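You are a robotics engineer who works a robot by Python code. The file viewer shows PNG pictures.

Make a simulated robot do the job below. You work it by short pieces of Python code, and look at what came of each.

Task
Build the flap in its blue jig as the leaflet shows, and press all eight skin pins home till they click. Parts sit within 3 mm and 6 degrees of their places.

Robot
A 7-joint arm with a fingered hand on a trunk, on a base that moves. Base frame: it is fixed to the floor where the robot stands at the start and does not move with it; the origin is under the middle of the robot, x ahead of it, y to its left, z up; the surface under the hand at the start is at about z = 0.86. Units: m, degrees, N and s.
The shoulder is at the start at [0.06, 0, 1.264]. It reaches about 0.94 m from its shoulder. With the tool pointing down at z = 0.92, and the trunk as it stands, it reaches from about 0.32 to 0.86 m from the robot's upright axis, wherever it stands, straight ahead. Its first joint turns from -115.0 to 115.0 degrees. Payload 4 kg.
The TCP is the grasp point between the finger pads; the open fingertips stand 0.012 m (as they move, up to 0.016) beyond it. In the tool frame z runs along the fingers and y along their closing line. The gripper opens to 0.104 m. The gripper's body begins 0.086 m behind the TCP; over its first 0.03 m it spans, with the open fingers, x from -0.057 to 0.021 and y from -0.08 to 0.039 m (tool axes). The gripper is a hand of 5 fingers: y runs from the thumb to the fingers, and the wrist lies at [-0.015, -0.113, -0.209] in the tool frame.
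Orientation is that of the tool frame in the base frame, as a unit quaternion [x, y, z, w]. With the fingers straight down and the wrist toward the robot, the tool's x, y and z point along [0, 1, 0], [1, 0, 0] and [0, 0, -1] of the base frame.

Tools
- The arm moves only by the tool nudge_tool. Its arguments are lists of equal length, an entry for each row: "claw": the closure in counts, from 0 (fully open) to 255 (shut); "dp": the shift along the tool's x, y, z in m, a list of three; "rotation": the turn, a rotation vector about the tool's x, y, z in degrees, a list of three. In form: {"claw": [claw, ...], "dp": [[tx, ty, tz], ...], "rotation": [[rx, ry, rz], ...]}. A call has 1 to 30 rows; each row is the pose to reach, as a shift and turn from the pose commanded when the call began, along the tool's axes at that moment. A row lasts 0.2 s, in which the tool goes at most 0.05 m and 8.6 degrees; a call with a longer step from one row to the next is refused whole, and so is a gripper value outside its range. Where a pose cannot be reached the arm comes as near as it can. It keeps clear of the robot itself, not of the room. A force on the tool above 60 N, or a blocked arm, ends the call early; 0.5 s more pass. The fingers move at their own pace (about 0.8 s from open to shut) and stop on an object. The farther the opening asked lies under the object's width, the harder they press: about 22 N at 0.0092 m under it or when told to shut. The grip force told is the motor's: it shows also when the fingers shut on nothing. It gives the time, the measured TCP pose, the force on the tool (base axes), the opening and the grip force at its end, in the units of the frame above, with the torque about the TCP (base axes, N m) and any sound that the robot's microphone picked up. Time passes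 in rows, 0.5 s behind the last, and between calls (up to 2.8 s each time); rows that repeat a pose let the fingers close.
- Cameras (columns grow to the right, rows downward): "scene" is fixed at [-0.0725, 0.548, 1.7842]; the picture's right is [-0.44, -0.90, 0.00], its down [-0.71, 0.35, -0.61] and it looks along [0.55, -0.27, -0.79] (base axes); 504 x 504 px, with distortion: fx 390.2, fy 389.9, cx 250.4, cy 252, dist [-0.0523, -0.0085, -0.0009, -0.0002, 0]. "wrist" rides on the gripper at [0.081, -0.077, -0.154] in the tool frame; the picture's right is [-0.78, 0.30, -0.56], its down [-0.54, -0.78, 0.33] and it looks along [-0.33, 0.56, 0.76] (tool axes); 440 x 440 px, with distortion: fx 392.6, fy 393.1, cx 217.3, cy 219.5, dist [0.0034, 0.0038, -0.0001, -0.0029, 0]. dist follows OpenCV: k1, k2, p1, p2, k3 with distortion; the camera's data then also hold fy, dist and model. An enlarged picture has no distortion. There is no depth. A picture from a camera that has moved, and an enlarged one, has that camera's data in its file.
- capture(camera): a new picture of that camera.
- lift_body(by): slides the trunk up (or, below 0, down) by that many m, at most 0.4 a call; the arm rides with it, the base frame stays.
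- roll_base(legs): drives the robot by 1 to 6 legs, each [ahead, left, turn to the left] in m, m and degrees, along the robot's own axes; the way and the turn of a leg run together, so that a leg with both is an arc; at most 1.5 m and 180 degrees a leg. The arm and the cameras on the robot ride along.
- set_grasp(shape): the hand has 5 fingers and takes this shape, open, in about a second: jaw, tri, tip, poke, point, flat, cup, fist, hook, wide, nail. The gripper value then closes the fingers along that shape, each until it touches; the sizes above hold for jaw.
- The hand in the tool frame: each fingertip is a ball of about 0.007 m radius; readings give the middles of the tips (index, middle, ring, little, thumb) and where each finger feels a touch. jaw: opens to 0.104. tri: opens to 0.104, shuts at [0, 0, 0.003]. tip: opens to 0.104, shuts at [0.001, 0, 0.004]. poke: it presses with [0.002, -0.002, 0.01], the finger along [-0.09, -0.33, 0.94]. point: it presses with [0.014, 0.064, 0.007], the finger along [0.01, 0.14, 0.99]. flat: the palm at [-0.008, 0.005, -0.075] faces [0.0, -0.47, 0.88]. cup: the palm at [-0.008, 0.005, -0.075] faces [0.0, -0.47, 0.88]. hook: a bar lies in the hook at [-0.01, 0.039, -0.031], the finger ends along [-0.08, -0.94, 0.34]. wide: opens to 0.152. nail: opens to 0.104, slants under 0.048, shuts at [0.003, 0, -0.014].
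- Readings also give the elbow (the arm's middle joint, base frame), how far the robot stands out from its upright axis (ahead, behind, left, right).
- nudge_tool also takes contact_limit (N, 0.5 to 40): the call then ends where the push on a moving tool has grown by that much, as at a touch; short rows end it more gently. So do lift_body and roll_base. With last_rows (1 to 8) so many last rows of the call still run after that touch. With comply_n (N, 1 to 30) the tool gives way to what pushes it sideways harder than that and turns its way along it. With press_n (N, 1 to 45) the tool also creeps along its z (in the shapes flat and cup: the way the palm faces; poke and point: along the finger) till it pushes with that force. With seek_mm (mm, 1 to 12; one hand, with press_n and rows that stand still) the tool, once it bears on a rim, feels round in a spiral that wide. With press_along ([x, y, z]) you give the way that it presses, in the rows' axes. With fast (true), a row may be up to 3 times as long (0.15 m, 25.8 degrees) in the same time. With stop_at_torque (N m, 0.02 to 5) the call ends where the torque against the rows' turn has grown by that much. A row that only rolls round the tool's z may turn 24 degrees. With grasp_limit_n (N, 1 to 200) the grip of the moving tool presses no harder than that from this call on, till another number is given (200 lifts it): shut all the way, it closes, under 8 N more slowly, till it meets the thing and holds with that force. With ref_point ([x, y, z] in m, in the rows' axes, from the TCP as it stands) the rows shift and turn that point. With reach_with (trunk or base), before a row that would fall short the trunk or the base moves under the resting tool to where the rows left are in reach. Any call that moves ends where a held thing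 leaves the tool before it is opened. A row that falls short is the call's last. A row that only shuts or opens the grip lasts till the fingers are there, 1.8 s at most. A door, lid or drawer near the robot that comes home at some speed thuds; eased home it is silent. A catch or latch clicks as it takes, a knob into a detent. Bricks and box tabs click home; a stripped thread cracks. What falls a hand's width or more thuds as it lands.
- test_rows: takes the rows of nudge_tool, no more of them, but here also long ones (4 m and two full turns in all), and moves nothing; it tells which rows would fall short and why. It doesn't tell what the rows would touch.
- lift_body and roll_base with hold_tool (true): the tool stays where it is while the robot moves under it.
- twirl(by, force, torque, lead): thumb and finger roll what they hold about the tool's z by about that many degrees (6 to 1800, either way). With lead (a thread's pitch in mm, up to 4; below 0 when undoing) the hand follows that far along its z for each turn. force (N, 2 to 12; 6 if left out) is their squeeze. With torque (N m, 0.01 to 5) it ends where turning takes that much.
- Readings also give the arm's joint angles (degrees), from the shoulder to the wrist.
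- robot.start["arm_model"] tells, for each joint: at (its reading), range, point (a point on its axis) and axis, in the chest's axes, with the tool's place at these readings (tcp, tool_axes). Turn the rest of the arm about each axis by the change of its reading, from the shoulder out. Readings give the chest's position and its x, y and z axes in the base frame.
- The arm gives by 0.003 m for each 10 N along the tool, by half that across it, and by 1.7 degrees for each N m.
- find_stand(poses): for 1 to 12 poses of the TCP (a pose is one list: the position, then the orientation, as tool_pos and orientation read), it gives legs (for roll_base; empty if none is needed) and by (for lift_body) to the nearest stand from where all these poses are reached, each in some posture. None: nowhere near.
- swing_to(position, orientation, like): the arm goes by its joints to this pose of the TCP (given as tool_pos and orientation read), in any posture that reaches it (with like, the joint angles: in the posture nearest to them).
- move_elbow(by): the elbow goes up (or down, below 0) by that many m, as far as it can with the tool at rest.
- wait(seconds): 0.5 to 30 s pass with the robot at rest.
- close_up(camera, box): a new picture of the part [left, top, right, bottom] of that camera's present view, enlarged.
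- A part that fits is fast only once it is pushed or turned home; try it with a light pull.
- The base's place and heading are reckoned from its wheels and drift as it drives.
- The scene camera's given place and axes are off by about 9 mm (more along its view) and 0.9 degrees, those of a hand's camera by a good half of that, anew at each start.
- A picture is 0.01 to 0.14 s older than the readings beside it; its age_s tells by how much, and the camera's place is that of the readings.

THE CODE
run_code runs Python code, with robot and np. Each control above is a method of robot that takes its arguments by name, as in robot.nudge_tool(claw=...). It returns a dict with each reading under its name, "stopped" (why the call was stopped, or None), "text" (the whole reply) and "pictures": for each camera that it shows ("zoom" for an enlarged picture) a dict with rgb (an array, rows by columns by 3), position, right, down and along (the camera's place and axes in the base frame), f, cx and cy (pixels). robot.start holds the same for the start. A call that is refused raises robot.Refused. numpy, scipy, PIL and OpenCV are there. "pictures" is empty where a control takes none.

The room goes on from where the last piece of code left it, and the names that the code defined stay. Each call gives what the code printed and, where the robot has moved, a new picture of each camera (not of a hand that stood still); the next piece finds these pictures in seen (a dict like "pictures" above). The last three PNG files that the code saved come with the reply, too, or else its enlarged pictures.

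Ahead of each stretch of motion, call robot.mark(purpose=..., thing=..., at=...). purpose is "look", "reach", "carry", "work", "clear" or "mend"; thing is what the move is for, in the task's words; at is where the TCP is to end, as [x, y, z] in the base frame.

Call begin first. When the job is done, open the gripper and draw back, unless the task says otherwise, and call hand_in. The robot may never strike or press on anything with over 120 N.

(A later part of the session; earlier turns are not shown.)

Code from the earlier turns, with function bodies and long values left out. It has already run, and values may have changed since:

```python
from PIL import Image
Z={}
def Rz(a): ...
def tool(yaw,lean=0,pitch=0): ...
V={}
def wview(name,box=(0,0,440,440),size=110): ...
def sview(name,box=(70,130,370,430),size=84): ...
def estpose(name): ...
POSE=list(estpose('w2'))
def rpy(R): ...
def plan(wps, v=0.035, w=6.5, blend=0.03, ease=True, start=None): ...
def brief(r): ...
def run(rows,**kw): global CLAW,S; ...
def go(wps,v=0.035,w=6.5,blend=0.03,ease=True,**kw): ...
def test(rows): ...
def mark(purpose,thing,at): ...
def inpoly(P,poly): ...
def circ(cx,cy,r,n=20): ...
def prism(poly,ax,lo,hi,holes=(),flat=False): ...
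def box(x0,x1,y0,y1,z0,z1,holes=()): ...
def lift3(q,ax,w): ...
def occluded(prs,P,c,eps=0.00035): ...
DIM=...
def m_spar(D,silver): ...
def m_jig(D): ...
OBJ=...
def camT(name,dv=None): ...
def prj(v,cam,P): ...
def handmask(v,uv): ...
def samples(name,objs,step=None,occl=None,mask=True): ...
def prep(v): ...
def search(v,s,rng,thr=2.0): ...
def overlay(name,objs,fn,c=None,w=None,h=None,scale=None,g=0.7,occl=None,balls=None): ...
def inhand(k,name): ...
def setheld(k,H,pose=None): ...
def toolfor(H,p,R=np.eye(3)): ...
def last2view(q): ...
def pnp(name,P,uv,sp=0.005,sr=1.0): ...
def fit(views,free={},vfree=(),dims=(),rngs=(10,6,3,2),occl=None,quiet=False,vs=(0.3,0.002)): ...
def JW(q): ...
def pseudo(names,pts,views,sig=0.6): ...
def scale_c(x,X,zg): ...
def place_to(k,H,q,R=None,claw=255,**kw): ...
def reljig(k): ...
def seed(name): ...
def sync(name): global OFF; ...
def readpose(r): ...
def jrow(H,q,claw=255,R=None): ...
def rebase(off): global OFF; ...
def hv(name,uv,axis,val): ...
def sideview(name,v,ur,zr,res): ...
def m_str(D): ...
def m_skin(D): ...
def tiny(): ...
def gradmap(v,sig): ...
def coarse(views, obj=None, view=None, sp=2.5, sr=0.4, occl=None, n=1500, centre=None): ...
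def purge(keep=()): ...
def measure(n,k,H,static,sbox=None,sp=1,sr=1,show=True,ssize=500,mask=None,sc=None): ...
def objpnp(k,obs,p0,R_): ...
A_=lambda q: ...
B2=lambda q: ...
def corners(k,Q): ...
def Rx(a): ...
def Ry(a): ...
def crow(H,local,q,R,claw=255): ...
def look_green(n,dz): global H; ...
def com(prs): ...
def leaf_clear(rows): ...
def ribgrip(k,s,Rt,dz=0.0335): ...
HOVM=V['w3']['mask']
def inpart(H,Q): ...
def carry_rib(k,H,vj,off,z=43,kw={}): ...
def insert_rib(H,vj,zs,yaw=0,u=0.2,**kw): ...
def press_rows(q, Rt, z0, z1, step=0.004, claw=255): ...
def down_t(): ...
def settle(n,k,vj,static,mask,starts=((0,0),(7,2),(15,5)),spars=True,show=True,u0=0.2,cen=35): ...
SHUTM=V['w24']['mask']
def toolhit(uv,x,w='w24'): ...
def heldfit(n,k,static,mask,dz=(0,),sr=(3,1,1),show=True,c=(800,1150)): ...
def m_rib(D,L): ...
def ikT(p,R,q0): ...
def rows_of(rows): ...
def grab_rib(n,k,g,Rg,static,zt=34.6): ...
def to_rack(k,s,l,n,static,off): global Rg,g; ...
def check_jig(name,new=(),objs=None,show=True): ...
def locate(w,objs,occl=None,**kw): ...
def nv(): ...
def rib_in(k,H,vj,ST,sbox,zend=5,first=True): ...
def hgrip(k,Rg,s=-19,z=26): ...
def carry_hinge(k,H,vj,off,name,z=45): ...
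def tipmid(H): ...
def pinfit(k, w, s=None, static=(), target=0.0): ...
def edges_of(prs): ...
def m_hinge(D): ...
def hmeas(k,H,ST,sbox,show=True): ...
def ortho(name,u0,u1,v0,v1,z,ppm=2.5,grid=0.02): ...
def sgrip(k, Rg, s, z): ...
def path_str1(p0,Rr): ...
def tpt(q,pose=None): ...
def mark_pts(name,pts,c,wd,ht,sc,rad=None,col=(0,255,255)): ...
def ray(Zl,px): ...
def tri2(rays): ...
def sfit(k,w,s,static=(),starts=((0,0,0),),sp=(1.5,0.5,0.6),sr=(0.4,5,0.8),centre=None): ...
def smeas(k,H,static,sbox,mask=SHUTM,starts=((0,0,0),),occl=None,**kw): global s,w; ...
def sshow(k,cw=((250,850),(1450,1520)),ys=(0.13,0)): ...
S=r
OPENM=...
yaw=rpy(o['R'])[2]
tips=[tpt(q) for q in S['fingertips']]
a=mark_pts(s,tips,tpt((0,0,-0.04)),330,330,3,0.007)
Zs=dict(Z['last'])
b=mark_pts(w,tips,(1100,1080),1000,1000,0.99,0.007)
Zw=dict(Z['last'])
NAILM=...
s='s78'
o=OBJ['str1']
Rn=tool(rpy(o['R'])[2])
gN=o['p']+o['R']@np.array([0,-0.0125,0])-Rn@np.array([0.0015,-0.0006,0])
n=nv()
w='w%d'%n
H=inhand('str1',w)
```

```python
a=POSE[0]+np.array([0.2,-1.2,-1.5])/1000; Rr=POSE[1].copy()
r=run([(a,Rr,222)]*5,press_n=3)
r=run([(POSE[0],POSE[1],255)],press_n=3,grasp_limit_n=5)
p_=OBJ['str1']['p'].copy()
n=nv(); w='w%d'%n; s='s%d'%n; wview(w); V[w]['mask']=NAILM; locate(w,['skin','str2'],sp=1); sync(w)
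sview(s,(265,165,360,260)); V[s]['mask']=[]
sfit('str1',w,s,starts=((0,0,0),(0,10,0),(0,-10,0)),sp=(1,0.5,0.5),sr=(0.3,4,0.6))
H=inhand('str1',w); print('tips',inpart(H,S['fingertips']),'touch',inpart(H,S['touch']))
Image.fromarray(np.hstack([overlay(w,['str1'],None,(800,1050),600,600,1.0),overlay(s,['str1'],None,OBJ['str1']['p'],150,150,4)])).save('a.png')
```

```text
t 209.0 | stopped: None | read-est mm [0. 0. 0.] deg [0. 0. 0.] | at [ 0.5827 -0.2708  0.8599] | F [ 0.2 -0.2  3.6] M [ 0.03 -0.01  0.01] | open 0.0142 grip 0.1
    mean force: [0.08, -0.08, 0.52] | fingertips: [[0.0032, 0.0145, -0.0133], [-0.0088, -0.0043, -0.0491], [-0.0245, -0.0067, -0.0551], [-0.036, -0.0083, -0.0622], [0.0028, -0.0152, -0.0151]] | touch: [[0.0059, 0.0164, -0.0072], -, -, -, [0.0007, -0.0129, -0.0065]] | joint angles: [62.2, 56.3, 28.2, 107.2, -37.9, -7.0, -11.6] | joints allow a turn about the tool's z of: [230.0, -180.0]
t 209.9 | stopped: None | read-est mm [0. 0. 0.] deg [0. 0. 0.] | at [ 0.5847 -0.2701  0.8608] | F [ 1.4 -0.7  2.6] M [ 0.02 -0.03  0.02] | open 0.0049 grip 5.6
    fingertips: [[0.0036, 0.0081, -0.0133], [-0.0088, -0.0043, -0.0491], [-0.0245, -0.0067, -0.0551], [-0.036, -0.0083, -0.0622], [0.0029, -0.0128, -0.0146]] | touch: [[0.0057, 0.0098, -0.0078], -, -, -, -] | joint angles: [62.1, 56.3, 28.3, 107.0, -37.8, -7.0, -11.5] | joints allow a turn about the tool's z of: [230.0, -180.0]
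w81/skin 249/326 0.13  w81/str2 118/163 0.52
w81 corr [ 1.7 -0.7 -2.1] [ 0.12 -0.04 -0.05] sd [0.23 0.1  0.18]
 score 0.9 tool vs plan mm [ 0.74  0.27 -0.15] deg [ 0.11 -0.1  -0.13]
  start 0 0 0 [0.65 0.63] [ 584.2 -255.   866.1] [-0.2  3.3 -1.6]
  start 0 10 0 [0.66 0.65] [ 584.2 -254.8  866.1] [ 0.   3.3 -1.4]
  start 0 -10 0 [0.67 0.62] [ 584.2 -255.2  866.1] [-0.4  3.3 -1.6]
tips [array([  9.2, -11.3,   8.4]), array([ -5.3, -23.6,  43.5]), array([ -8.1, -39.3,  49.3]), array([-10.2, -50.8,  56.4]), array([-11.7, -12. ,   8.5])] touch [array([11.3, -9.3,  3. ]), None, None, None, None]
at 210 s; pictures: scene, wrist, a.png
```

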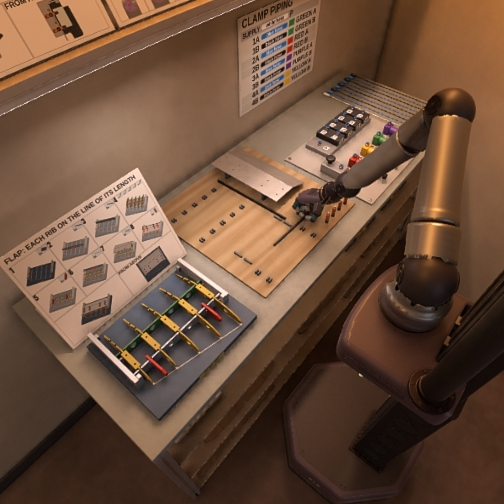

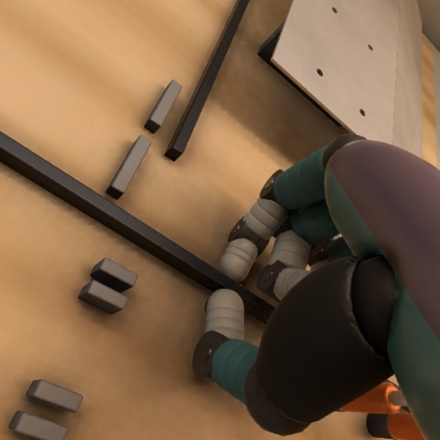

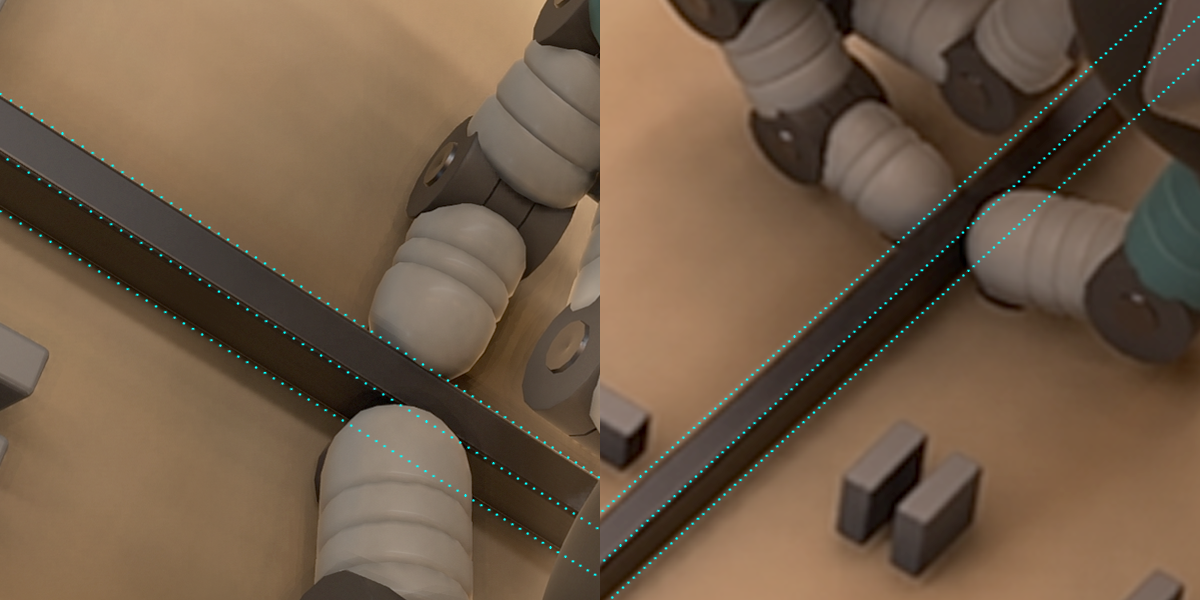

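```python
r=run([(POSE[0],POSE[1],255)]*2,press_n=2,grasp_limit_n=10)
n=nv(); w='w%d'%n; s='s%d'%n; wview(w); V[w]['mask']=NAILM; locate(w,['skin','str2'],sp=1); sync(w)
sview(s,(265,165,360,260)); V[s]['mask']=[]
sfit('str1',w,s,starts=((0,0,0),(0,10,0),(0,-10,0)),sp=(1,0.5,0.5),sr=(0.3,4,0.6))
H=inhand('str1',w); print('tips',inpart(H,S['fingertips']),'touch',inpart(H,S['touch']))
Image.fromarray(np.hstack([overlay(w,['str1'],None,(800,1050),600,600,1.0),overlay(s,['str1'],None,OBJ['str1']['p'],150,150,4)])).save('a.png')
```

```text
t 211.0 | stopped: None | read-est mm [0. 0. 0.] deg [0. 0. 0.] | at [ 0.5843 -0.2694  0.8607] | F [ 1.7 -0.3  3.1] M [ 0.04 -0.05 -0.03] | open 0.0031 grip 10.1
    mean force: [2.06, 0.47, 3.12] | fingertips: [[0.0048, 0.0074, -0.0139], [-0.0079, -0.003, -0.0577], [-0.0251, -0.0061, -0.0643], [-0.037, -0.0075, -0.0695], [0.003, -0.0099, -0.0154]] | touch: [[0.003, 0.0041, -0.0105], -, -, -, [0.0007, -0.0041, -0.0115]] | joint angles: [62.1, 56.3, 28.2, 107.1, -37.8, -7.0, -11.5] | joints allow a turn about the tool's z of: [230.0, -180.0]
w82/skin 253/328 0.18  w82/str2 111/160 0.50
w82 corr [ 1.7 -0.8 -2.7] [ 0.12 -0.01 -0.05] sd [0.23 0.11 0.18]
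 score 0.9 tool vs plan mm [ 0.04 -0.2  -1.02] deg [ 0.11 -0.1  -0.14]
  start 0 0 0 [0.63 0.61] [ 583.5 -255.2  865.1] [-0.1  5.2 -0.9]
  start 0 10 0 [0.61 0.45] [ 583.  -254.9  866.2] [ 0.   7.5 -0.8]
  start 0 -10 0 [0.73 0.62] [ 583.6 -255.2  865.1] [-0.4  5.2 -1. ]
tips [array([ 7.7, -9.6,  9.2]), array([ -6.7, -22.5,  51.8]), array([-10.5, -39.7,  58. ]), array([-12.5, -51.6,  62.9]), array([ -9.6, -11.3,   9.1])] touch [array([  4.7, -11.4,   5.5]), None, None, None, array([ -3.5, -13.6,   5.7])]
at 211 s; pictures: scene, wrist, a.png
```

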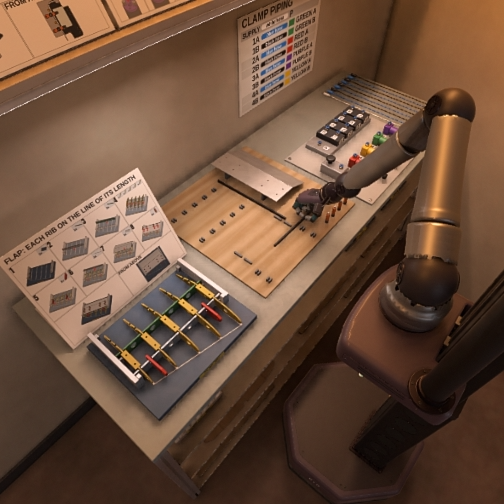

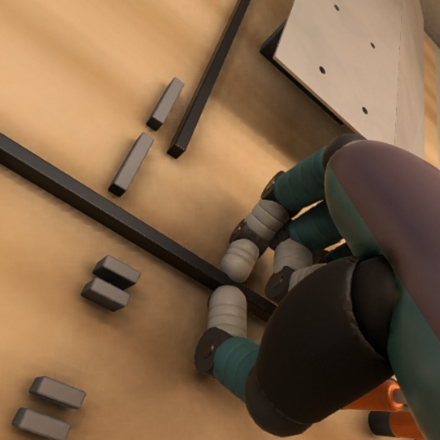

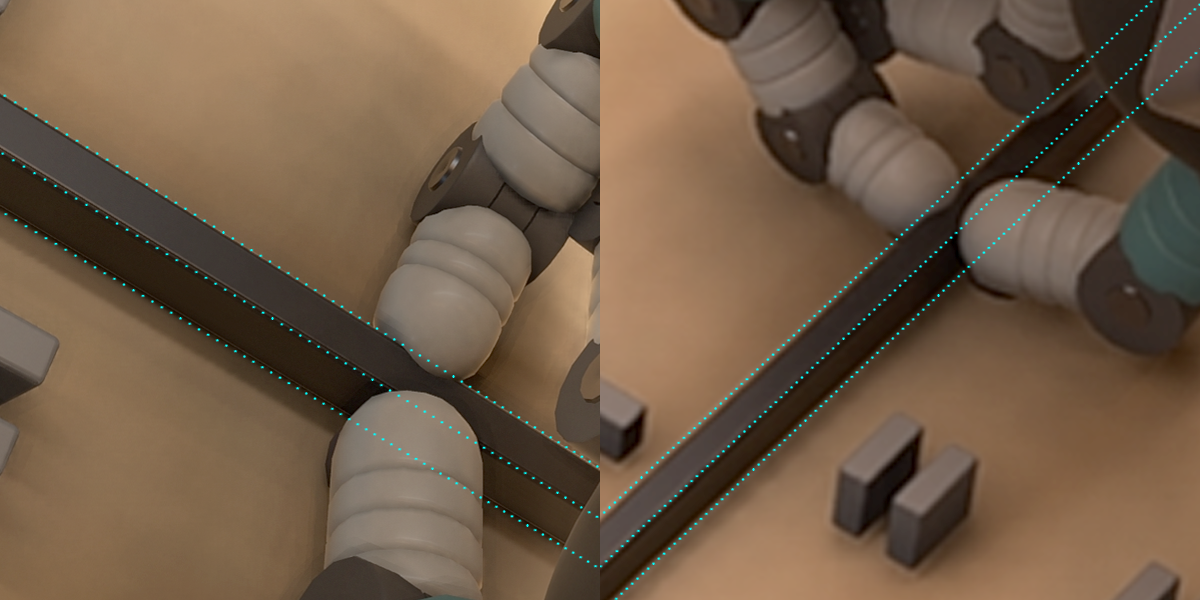

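```python
mark('carry','first stringer',JW((123,-14,2)))
p0,Rr=POSE[0].copy(),POSE[1].copy()
r=run([(p0+[0,0,z],Rr,255) for z in (0.003,0.009,0.016)])
def sends(k,ref=None):
    o=OBJ[k]
    if ref is None: return [((o['p']+o['R']@np.array([0,y,0])-[0,0,0.8666])*1000).round(1) for y in (-0.1494,0.1494)]
    return corners(k,[(0,-149.4,0),(0,0,0),(0,149.4,0)])
H=smeas('str1',H,['skin','str2'],(255,165,360,270),mask=NAILM,sp=(0.7,0.5,0.7),sr=(1.5,3,0.8),starts=((0,0,0),(0,0,1)))
print(sends('str1'))
Image.fromarray(np.hstack([overlay(w,['str1'],None,(879,879),1750,1750,0.4),overlay(s,['str1'],None,OBJ['str1']['p'],560,560,1.25)])).save('a.png')
```

```text
t 212.1 | stopped: None | read-est mm [-1.9 -0.8 -1.9] deg [-0.11  0.1   0.24] | at [ 0.5844 -0.2696  0.8757] | F [ 0.  -0.7 -0.1] M [ 0.01 -0.    0.  ] | open 0.0016 grip 10.1
    fingertips: [[0.0048, 0.0074, -0.0139], [-0.0095, -0.0026, -0.0587], [-0.0248, -0.0038, -0.0665], [-0.0368, -0.0062, -0.0697], [0.0026, -0.0102, -0.0153]] | touch: [[0.0001, 0.001, -0.0074], -, -, -, [-0.0009, -0.005, -0.0079]] | joint angles: [63.7, 54.4, 30.1, 107.9, -38.1, -5.1, -11.2] | joints allow a turn about the tool's z of: [230.0, -180.0]
w83/skin 253/324 0.16  w83/str2 168/181 0.40
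w83 corr [ 2.5 -0.7 -1.9] [ 0.16  0.05 -0.13] sd [0.22 0.1  0.21]
 score 0.9 tool vs plan mm [-1.22 -0.47 -1.31] deg [0.01 0.14 0.06]
  start 0 0 0 [0.57 0.41] [ 582.6 -256.   879.8] [-2.6  2.8  0.4]
  start 0 0 1 [0.31 0.47] [ 582.6 -255.6  879.6] [-2.   4.1  1. ]
tips [array([ 7.6, -9.9,  8.4]), array([ -4.9, -25.8,  52. ]), array([-10.1, -11.5,   8.9])] touch [array([  1.4, -14.1,   1.4]), None, None, None, array([ -4.7, -14.9,   1.6])]
[array([ 583.9, -405.2,   20. ]), array([ 581.4, -106.7,    6.5])]
at 212 s; pictures: scene, wrist, a.png
```

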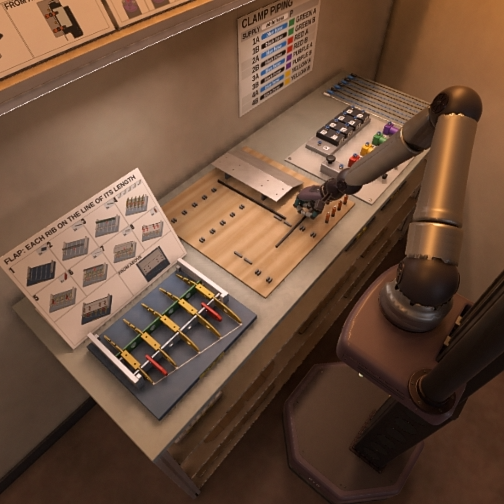

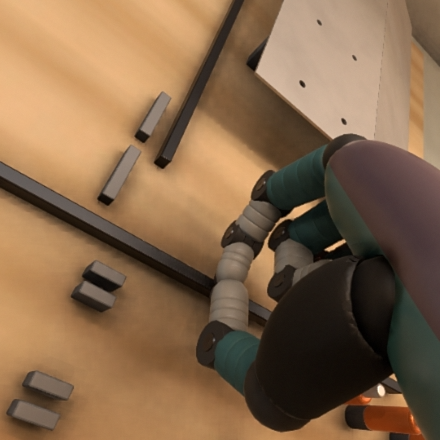

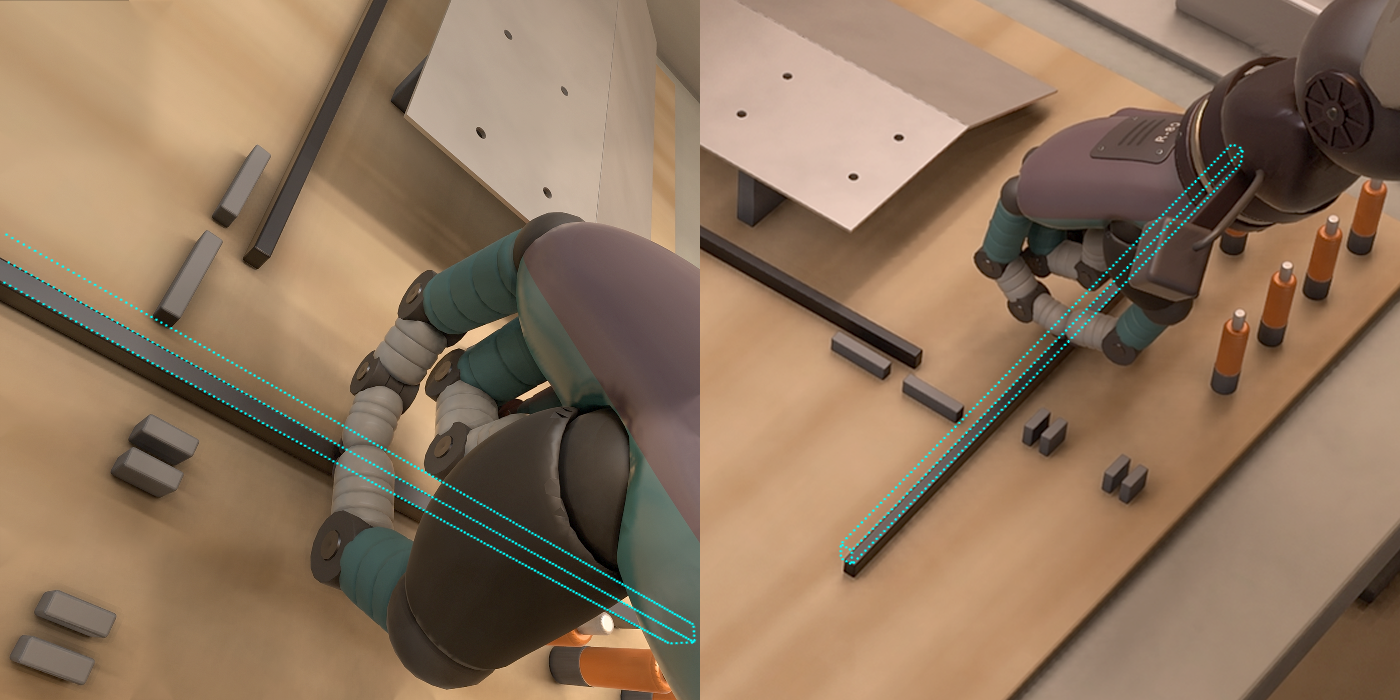

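```python
res=[]
for z,pt in ((0.8725,-2.2),(0.870,-1.2),(0.8667,0)):
    OBJ['str1']['p']=np.array([0.5825,-0.2552,z]); OBJ['str1']['R']=Rx(pt)@Rz(0.3)
    sfit('str1',w,s,starts=((0,0,0),(0,0,-1)),sp=(1,0.7,1),sr=(0.6,3,0.8)); res.append((OBJ['str1']['p'].copy(),OBJ['str1']['R'].copy())); print(sends('str1'))
OBJ['str1']['p'],OBJ['str1']['R']=res[0]
Image.fromarray(np.vstack([np.hstack([overlay(w,['str1'],None,(850,1130),500,400,1.2),overlay(w,['str1'],None,(250,800),500,400,1.2)]),np.hstack([overlay(s,['str1'],None,OBJ['str1']['p']+[0,y,0],150,120,4) for y in (0.13,-0.01)])])).save('a.png')
```

```text
start 0 0 0 [0.4  0.53] [ 581.8 -255.6  871.3] [-2.1  0.8  0.9]
  start 0 0 -1 [0.41 0.6 ] [ 581.9 -255.9  871.2] [-2.3 -0.1  0.8]
[array([ 584. , -405.2,   10.5]), array([ 579.7, -106.6,   -1.3])]
  start 0 0 0 [0.4  0.54] [ 582.8 -255.4  868.9] [-1.2  0.7  1.3]
  start 0 0 -1 [0.45 0.54] [ 582.5 -256.   869.6] [-2.   0.6  0.9]
[array([ 584.9, -405.3,    8.1]), array([ 580.1, -106.7,   -2.1])]
  start 0 0 0 [0.51 0.55] [ 583.9 -255.3  866.3] [-0.2  0.9  1.7]
  start 0 0 -1 [0.56 0.53] [ 583.9 -255.6  866.1] [-0.4  0.9  1.5]
[array([ 588. , -404.9,    0.5]), array([ 579.9, -106.2,   -1.4])]
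at 212 s; pictures: a.png
```

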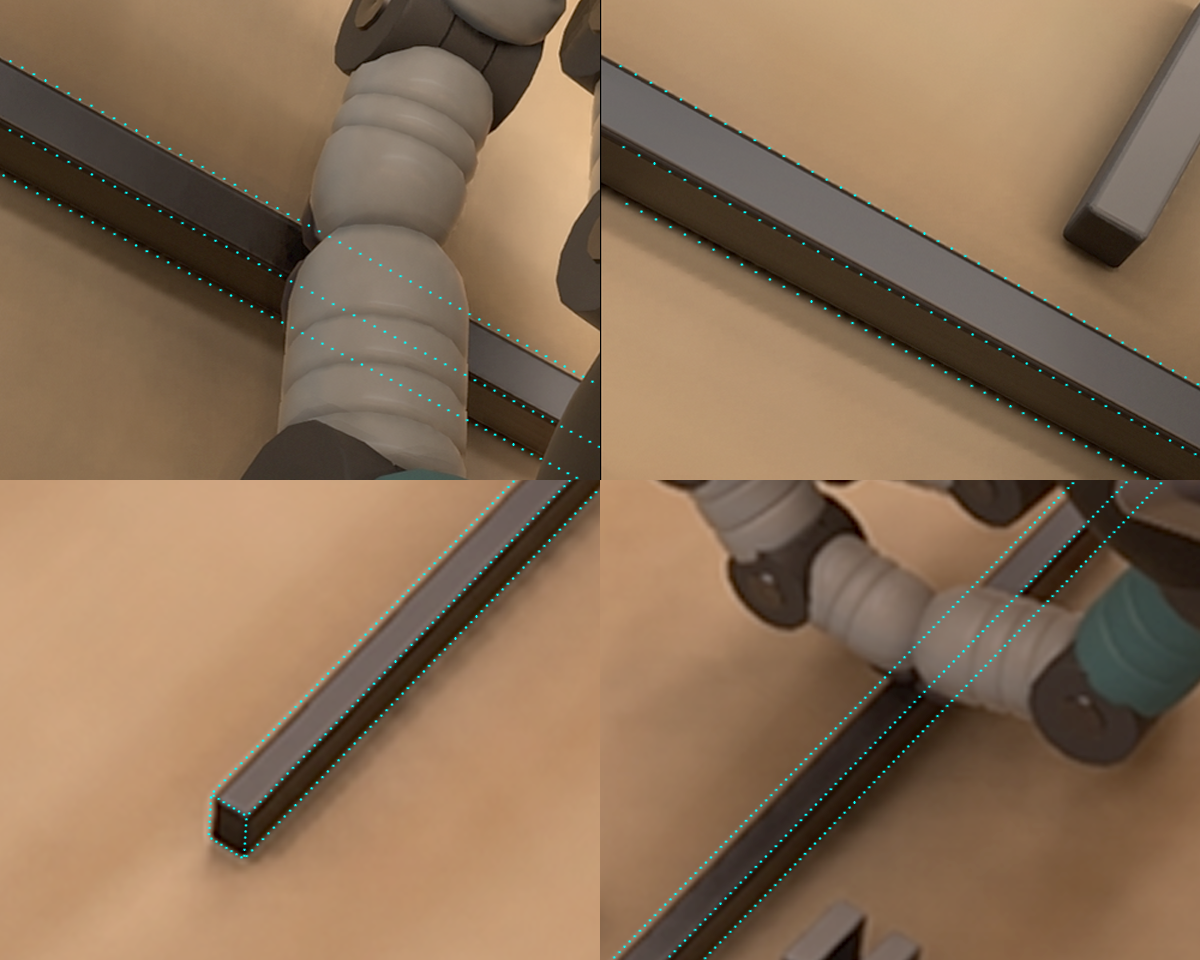

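```python
r=robot.wait(seconds=0.5); S=r; brief(r)
OBJ['str1']['p']=np.array([0.584,-0.2553,0.8667]); OBJ['str1']['R']=Rz(1.6)
fit({w:['str1'],s:['str1']},free={'str1':((1,1,0.1),(0.05,0.05,0.5))},rngs=(6,4,3,2))
o=OBJ['str1']; yaw=rpy(o['R'])[2]
if S['opening']<0.001:
    mark('mend','first stringer',(0.585,-0.25,0.877))
    Rg=Ry(1.5)@tool(yaw-1.5); g=sgrip('str1',Rg,6,8.4)
    p0,Rr=POSE[0].copy(),POSE[1].copy()
    r=go([(p0+[0,0.002,0.015],Rr,230),(np.array([g[0],g[1],0.925]),Rg,150)],v=0.025)
    r=robot.set_grasp(shape='tri'); S=r; CLAW=0; brief(r)
    r=go([(g+[0,0,0.035],Rg,140,0.005),(g+[0,0,0.015],Rg,212,0.01)],blend=0)
    n=nv(); w='w%d'%n; s='s%d'%n; wview(w); V[w]['mask']=HOVM; locate(w,['skin','str2'],sp=1.5)
    sview(s,(255,165,360,270)); V[s]['mask']=[]
    fit({w:['str1','str2','skin'],s:['str1']},free={'str1':((1,1,0.1),(0.05,0.05,0.5))},vfree=[w],rngs=(6,4,3,2),vs=(0.6,0.005)); sync(w)
    overlay(w,['skin','str2','str1'],'a.png',scale=0.5)
```

```text
t 212.9 | stopped: None | read-est mm [ 0.1 -0.4  0.6] deg [-0.12 -0.04  0.18] | at [ 0.5832 -0.2701  0.8744] | F [0.1 1.1 0.1] M [-0.03  0.04  0.  ] | open 0.0001 grip 10.0
    mean force: [-0.17, 0.35, -0.1] | fingertips: [[0.0037, 0.0033, -0.0152], [-0.0095, -0.0026, -0.0587], [-0.0248, -0.0038, -0.0665], [-0.0368, -0.0062, -0.0697], [0.0032, -0.0067, -0.0156]] | joint angles: [63.8, 54.4, 30.2, 107.9, -38.2, -5.1, -11.2]
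w83/str1 274/316 0.59  s83/str1 277/339 0.34
str1 p [ 583.71 -255.23  866.7 ] rot [ 0.   -0.01  1.72] sd [0.06 0.56 0.1 ] [0.05 0.05 0.04]
t 214.2 | stopped: None | read-est mm [ 1.7  1.2 -0.7] deg [-0.03 -0.16  0.16] | at [ 0.5836 -0.2492  0.925 ] | F [0.6 0.3 0.6] M [ 0.03 -0.01  0.01] | open 0.0419 grip 0.1
    fingertips: [[0.0009, 0.0273, -0.0126], [-0.0089, -0.0044, -0.0472], [-0.0252, -0.0072, -0.0547], [-0.0355, -0.0086, -0.061], [0.0004, -0.03, -0.0141]] | joint angles: [66.4, 47.4, 36.9, 111.0, -37.2, 1.9, -9.9] | joints allow a turn about the tool's z of: [230.0, -180.0]
t 215.1 | stopped: None | read-est mm [ 1.8  1.2 -0.6] deg [ 0.07 -0.1   0.31] | at [ 0.5836 -0.2492  0.925 ] | F [0.  1.  0.5] M [-0.02  0.03  0.  ] | open 0.0937 grip 0.1
    fingertips: [[0.0081, 0.0578, 0.003], [-0.0089, 0.0527, 0.0044], [-0.0252, -0.0072, -0.0547], [-0.0355, -0.0086, -0.061], [0.0004, -0.0578, 0.0023]] | joint angles: [66.4, 47.5, 37.0, 111.0, -37.2, 2.0, -9.9]
t 217.1 | stopped: None | read-est mm [1.8 0.2 0. ] deg [ 0.03 -0.26  0.31] | at [ 0.5836 -0.2492  0.8938] | F [ 0.7 -0.4 -0.8] M [0.01 0.02 0.04] | open 0.0173 grip 0.1
    fingertips: [[0.0093, 0.0157, 0.004], [-0.0096, 0.0163, 0.0045], [-0.0254, -0.0068, -0.0556], [-0.0355, -0.0086, -0.061], [-0.0002, -0.0173, 0.0029]] | joint angles: [62.7, 50.9, 32.0, 109.9, -37.4, -2.2, -10.3] | joints allow a turn about the tool's z of: [230.0, -180.0]
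w84/skin 261/338 0.14  w84/str2 167/244 0.41
w84 corr [ 1.4 -0.5 -1.6] [ 0.01  0.11 -0.13] sd [0.25 0.11 0.26]
 score 0.91 tool vs plan mm [1.01 0.7  0.46] deg [-0.   -0.09  0.11]
w84/str1 345/392 0.38  w84/str2 166/244 0.37  w84/skin 275/339 0.18  s84/str1 262/339 0.43
str1 p [ 583.48 -255.25  866.72] rot [-0.   -0.01  1.71] sd [0.11 0.41 0.1 ] [0.05 0.05 0.04]
w84 corr [ 1.5 -0.6 -1.8] [ 0.02  0.08 -0.12] sd [0.16 0.09 0.22]
at 217 s; pictures: scene, wrist, a.png
```

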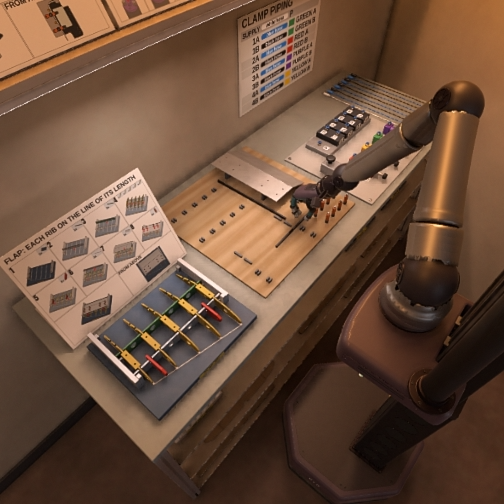

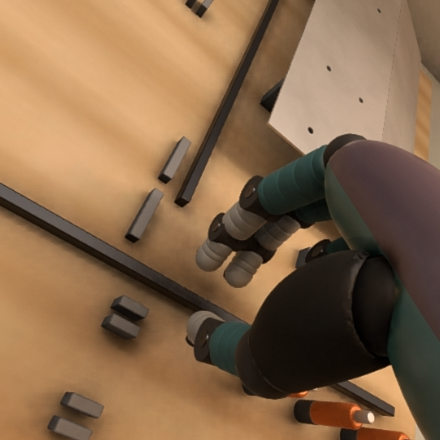

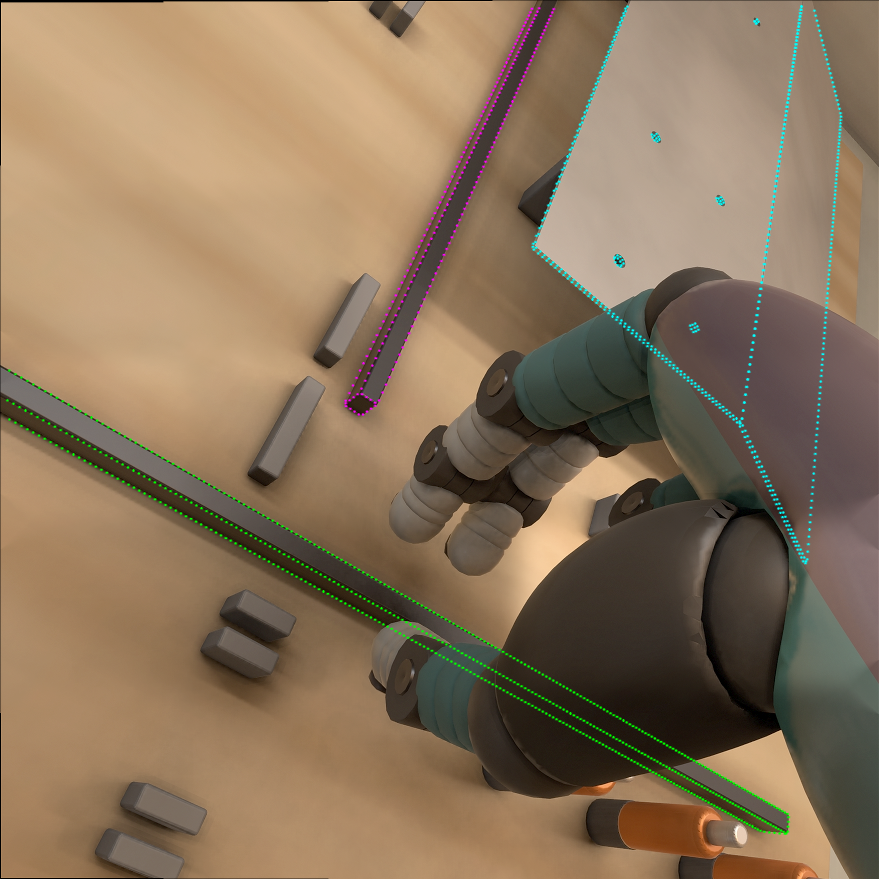

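```python
DIM.update(gL=15.,gW=3.,gH=8.)
def m_blk(D): return [box(-D['gL'],D['gL'],-D['gW'],D['gW'],0,D['gH'])]
OBJ['bA']=dict(fn=m_blk,p=np.array([0.610,-0.2065,0.8667]),R=np.eye(3)); OBJ['bB']=dict(fn=m_blk,p=np.array([0.650,-0.2065,0.8667]),R=np.eye(3))
fit({x:['bA','bB'] for x in (w,s,'w80','w61','w1','w67','s0')},free={k:((2,2,0.1),(0.05,0.05,0.3)) for k in('bA','bB')},dims=['gL','gW','gH'],rngs=(10,6,4,3,2),occl=['str2'])
SB=['skin','str2','bA','bB']
g=sgrip('str1',Rg,6,8.4)+[0.0004,0,0]
r=go([(g+[0,0,0.009],Rg,216),(g+[0,0,0.0012],Rg,220)],v=0.007,blend=0.005)
n=nv(); w='w%d'%n; wview(w); V[w]['mask']=HOVM; locate(w,SB+['str1'],sp=1); sync(w); H=inhand('str1',w)
print('tips',inpart(H,S['fingertips'])); overlay(w,SB+['str1'],'a.png',scale=0.5)
```

```text
w84/bA 79/85 0.38  w84/bB 53/72 0.67  s84/bA 46/51 0.73  s84/bB 47/48 0.52  w80/bA 77/98 0.44  w80/bB 44/81 0.82  w61/bA 51/74 0.77  w61/bB 36/44 1.19  w1/bA 39/45 0.78  w1/bB 35/42 0.64  w67/bA 65/66 0.40  w67/bB 38/38 0.18  s0/bA 49/51 0.53  s0/bB 47/48 0.42
bA p [ 610.58 -206.07  866.71] rot [ 0.   -0.    0.16] sd [0.08 0.04 0.07] [0.05 0.05 0.18]
bB p [ 650.37 -206.03  866.69] rot [ 0.   -0.    0.07] sd [0.13 0.05 0.08] [0.05 0.05 0.21]
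{'gL': (14.83, 0.07), 'gW': (2.87, 0.03), 'gH': (7.55, 0.09)}
t 218.4 | stopped: None | read-est mm [-1.2  0.4  0.1] deg [ 0.07 -0.1   0.31] | at [ 0.5838 -0.2493  0.88  ] | F [-1.2 -0.3  0.3] M [-0.04  0.04 -0.01] | open 0.0144 grip 0.0
    fingertips: [[0.009, 0.0146, 0.0043], [-0.0085, 0.0151, 0.0044], [-0.0254, -0.0068, -0.0556], [-0.0355, -0.0086, -0.061], [-0.0002, -0.0148, 0.0028]] | joint angles: [61.5, 52.6, 30.0, 109.6, -37.4, -4.2, -10.7] | joints allow a turn about the tool's z of: [230.0, -180.0]
w85/skin 283/324 0.29  w85/str2 162/219 0.33  w85/bA 79/88 0.42  w85/bB 59/75 0.57  w85/str1 354/400 0.35
w85 corr [ 1.5 -1.1 -2.4] [-0.03  0.11 -0.16] sd [0.09 0.04 0.18]
 score 0.85 tool vs plan mm [-1.19  0.23 -0.24] deg [-0.05 -0.06  0.09]
tips [array([14. , 14.9,  8.4]), array([14.1, -2.6,  8.3]), array([ -6.7, -19. ,  68.8]), array([ -8.6, -29. ,  74.3]), array([-15.6,   6.4,  10.6])]
at 218 s; pictures: scene, wrist, a.png
```

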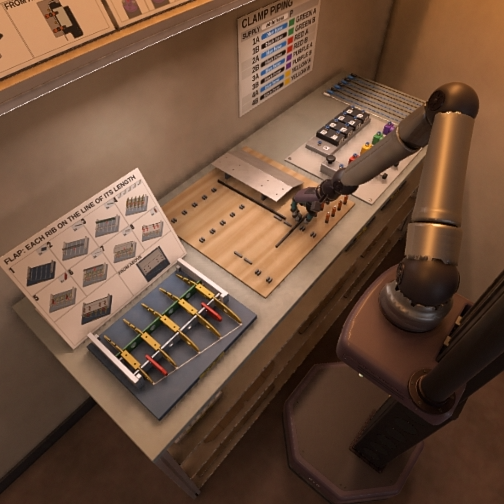

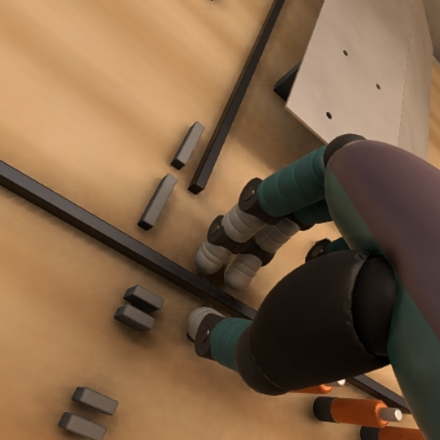

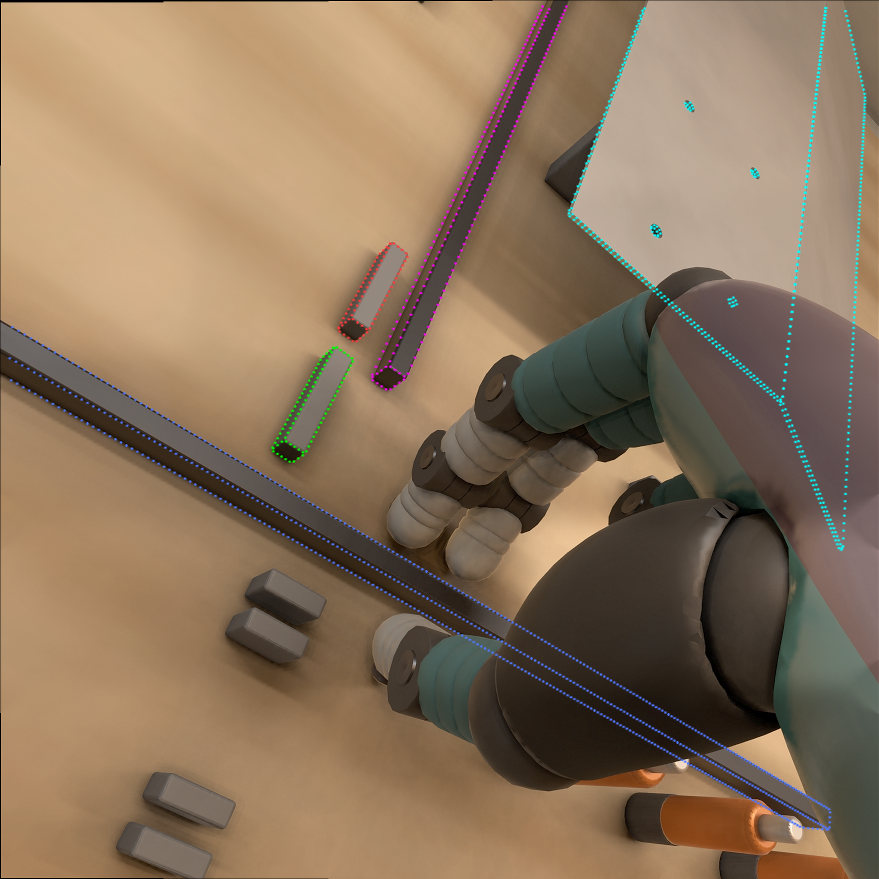

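```python
c=tpt((0,0,0.004)); R1=Ry(-0.8)@POSE[1]; a=c-R1@np.array([0,0,0.004])+np.array([1.2,-0.3,-1.5])/1000
r=run([(a,R1,220)])
w='w%d'%nv(); wview(w); V[w]['mask']=HOVM; locate(w,SB+['str1'],sp=0.7); sync(w); H=inhand('str1',w)
t=np.array(inpart(H,S['fingertips']))[[0,1,4]]; print('tips',t); tiny()
```

```text
t 218.8 | stopped: None | read-est mm [1.  0.5 1.5] deg [0.08 0.18 0.22] | at [ 0.5837 -0.2493  0.8783] | F [-0.4 -0.1  2. ] M [ 0.05 -0.03  0.  ] | open 0.0144 grip 0.1
    fingertips: [[0.009, 0.0146, 0.0043], [-0.0085, 0.0151, 0.0044], [-0.0254, -0.0068, -0.0556], [-0.0355, -0.0086, -0.061], [-0.0002, -0.0148, 0.0028]] | touch: [[0.0077, 0.015, 0.0118], -, -, -, -] | joint angles: [61.5, 52.8, 29.8, 109.7, -37.5, -5.1, -10.9] | joints allow a turn about the tool's z of: [230.0, -180.0]
w86/skin 275/324 0.31  w86/str2 174/222 0.31  w86/bA 81/88 0.40  w86/bB 59/76 0.59  w86/str1 362/406 0.36
w86 corr [ 0.5 -1.2 -2.9] [-0.06  0.22 -0.14] sd [0.09 0.04 0.18]
 score 0.84 tool vs plan mm [-0.4   0.26  0.78] deg [-0.06  0.33  0.02]
tips [[ 14.8  14.8   7.8]
 [ 14.9  -2.7   7.7]
 [-14.8   6.3   9.8]]
at 219 s; pictures: scene, wrist, a.png
```

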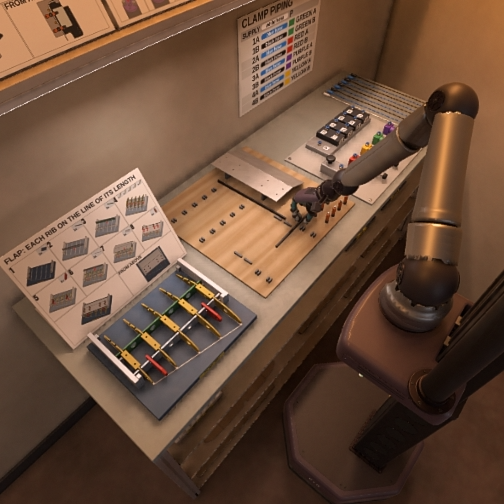

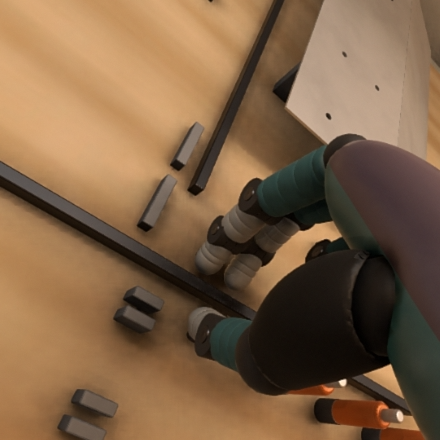

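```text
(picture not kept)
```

```python
c=tpt((0,0.012,0.004)); R1=Ry(-1.0)@POSE[1]; a=c-R1@np.array([0,0.012,0.004])+np.array([0.2,0,-0.2])/1000
r=run([(a,R1,255)],grasp_limit_n=8)
n=nv(); w='w%d'%n; s='s%d'%n; wview(w); V[w]['mask']=SHUTM; locate(w,SB,sp=1); sync(w)
sview(s,(255,165,360,270)); V[s]['mask']=[]
sfit('str1',w,s,starts=((0,0,0),(1,10,0),(-1,-10,0)),sp=(1,0.5,0.3),sr=(0.2,4,0.8))
H=inhand('str1',w); print('tips',inpart(H,S['fingertips']),'touch',inpart(H,S['touch']))
sshow('str1',cw=((250,850),(1600,1600)))
```

```text
t 219.7 | stopped: None | read-est mm [ 0.2 -1.3  0.8] deg [ 0.26 -0.42  0.37] | at [ 0.5835 -0.2491  0.8787] | F [-0.8 -0.2  6.5] M [0.02 0.07 0.  ] | open 0.0001 grip 6.7
    fingertips: [[0.0084, 0.007, 0.0056], [-0.0091, 0.0075, 0.0043], [-0.0254, -0.0068, -0.0556], [-0.0355, -0.0086, -0.061], [-0.0002, -0.0123, 0.0043]] | touch: [[0.009, 0.0011, 0.0057], [-0.0087, 0.0012, 0.0052], -, -, [0.0028, -0.0128, 0.011]] | joint angles: [62.6, 53.3, 30.6, 109.9, -38.1, -6.0, -11.1] | joints allow a turn about the tool's z of: [230.0, -180.0]
w87/skin 269/337 0.22  w87/str2 169/229 0.32  w87/bA 83/88 0.40  w87/bB 63/75 0.57
w87 corr [ 1.8 -0.6 -1.9] [ 0.06  0.1  -0.19] sd [0.17 0.06 0.2 ]
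 score 0.86 tool vs plan mm [ 0.83 -0.4   1.33] deg [ 0.27 -0.31  0.08]
  start 0 0 0 [0.51 0.41] [ 582.2 -255.4  865.5] [0.1 4.7 1.8]
  start 1 10 0 [0.66 0.4 ] [ 581.9 -255.4  865.8] [-0.1  6.2  1.7]
  start -1 -10 0 [0.47 0.41] [ 582.1 -255.2  865.9] [0.2 4.3 1.9]
tips [array([ 8.8, 14.1,  9.7]), array([ 8.8, -3.4, 10.9]), array([-12.5, -19.6,  68.7]), array([-15.2, -29.6,  73.8]), array([-10.7,   6. ,   8.7])] touch [array([ 3. , 14.9,  8.9]), array([ 2.7, -2.8,  9.3]), None, None, array([-10.3,   9. ,   2. ])]
at 220 s; pictures: scene, wrist, a.png
```

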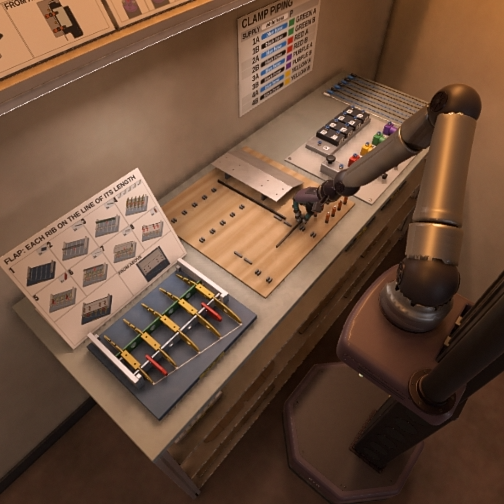

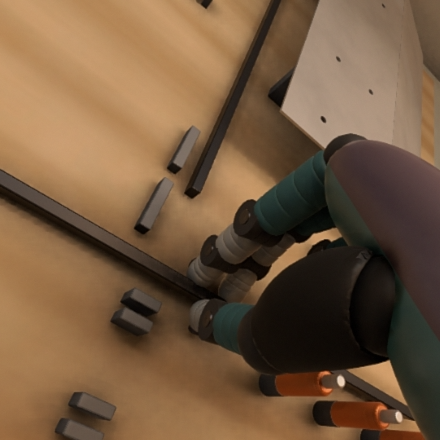

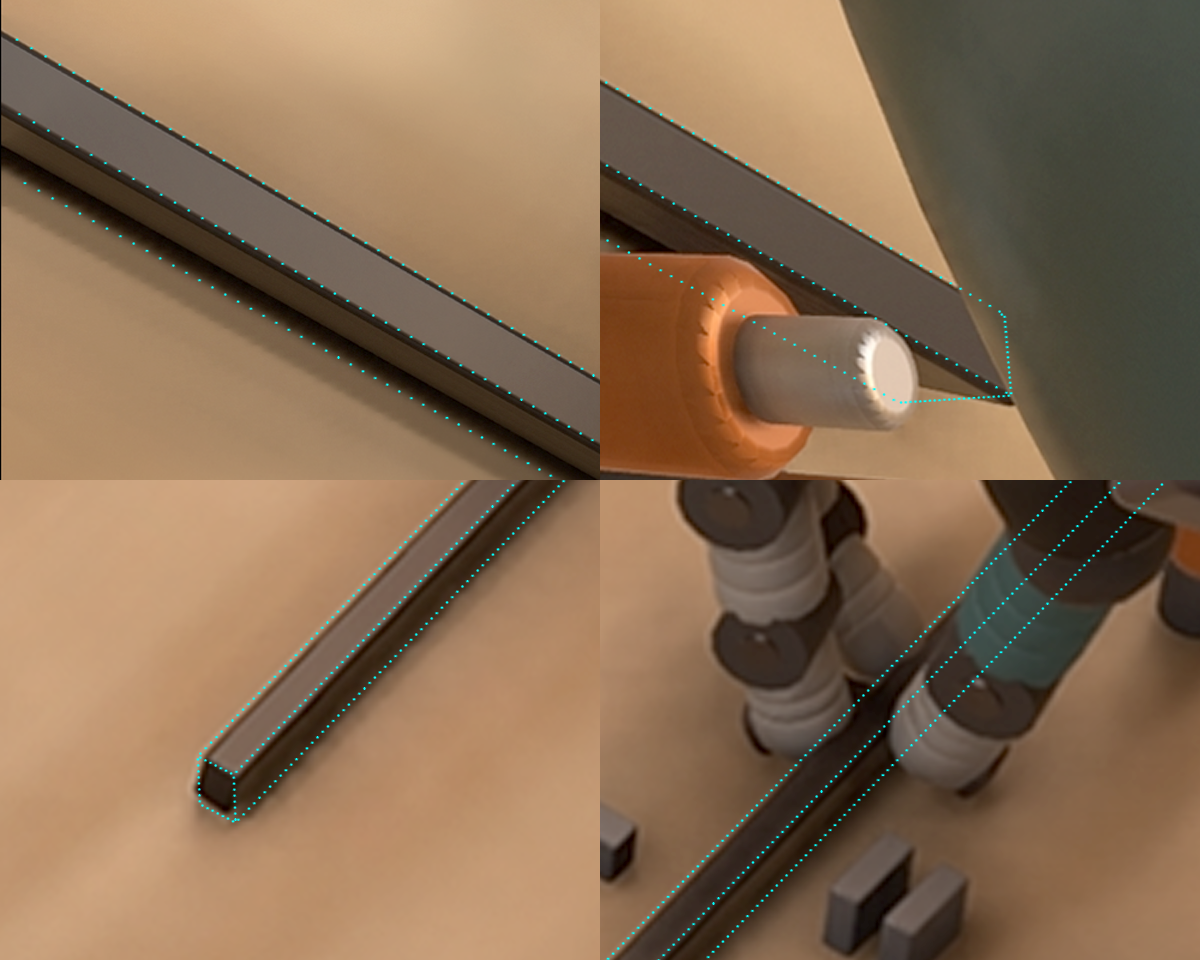

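```python
r=run([(POSE[0]+[0,0,0.0008],POSE[1],255)]*4,press_n=1.5,press_along=down_t())
n=nv(); w='w%d'%n; s='s%d'%n; wview(w); V[w]['mask']=SHUTM; locate(w,SB,sp=1); sync(w)
sview(s,(255,165,360,270)); V[s]['mask']=[]
OBJ['str1']['p']=np.array([0.5832,-0.2553,0.867]); OBJ['str1']['R']=Rz(1.7)
sfit('str1',w,s,starts=((0,0,0),(1,10,0),(-1,-10,0),(-2,-18,0)),sp=(1,0.5,0.3),sr=(0.2,3,0.8))
H=inhand('str1',w); print('tips',inpart(H,S['fingertips']),'touch',inpart(H,S['touch']))
sshow('str1',cw=((250,850),(1600,1600)))
```

```text
t 220.8 | stopped: None | read-est mm [0. 0. 0.] deg [0. 0. 0.] | at [ 0.585  -0.2499  0.8801] | F [-0.9 -1.4  2. ] M [0.01 0.04 0.01] | open 0.0001 grip 8.0
    mean force: [-0.57, -0.38, 0.73] | fingertips: [[0.01, 0.0047, 0.0057], [-0.0091, 0.0075, 0.0043], [-0.0251, -0.0059, -0.0637], [-0.0361, -0.0071, -0.069], [0.0004, -0.0104, 0.0031]] | touch: [[0.0092, 0.0009, 0.0052], [-0.0092, 0.003, 0.0044], -, -, [0.0007, -0.0055, 0.0046]] | joint angles: [62.6, 53.3, 30.6, 109.9, -38.1, -6.1, -11.1] | joints allow a turn about the tool's z of: [230.0, -180.0]
w88/skin 270/337 0.22  w88/str2 164/227 0.33  w88/bA 84/88 0.39  w88/bB 61/75 0.55
w88 corr [ 2.  -0.6 -2.1] [ 0.07  0.05 -0.12] sd [0.17 0.06 0.2 ]
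 score 0.89 tool vs plan mm [-0.59  0.36 -0.76] deg [ 0.02 -0.   -0.16]
  start 0 0 0 [0.2  0.37] [ 580.5 -255.5  866.9] [-0.1 -0.1  4.9]
  start 1 10 0 [0.12 0.28] [ 582.3 -255.1  866.9] [-0.3  9.9  3.4]
  start -1 -10 0 [0.16 0.3 ] [ 580.5 -255.1  866.9] [  0.2 -11.4   3.1]
  start -2 -18 0 [0.18 0.32] [ 581.7 -255.6  867.3] [  0.4 -20.8   3.1]
tips [array([ 9.9, 15.2,  6.8]), array([11.2, -4.1,  8.1]), array([ -3.7, -19.2,  76. ]), array([ -5.8, -30.1,  81.2]), array([-5.9,  6.8,  9.3])] touch [array([ 6. , 14.7,  7.3]), array([ 6.7, -3.8,  8. ]), None, None, array([-1. ,  6.7,  7.8])]
at 221 s; pictures: scene, wrist, a.png
```

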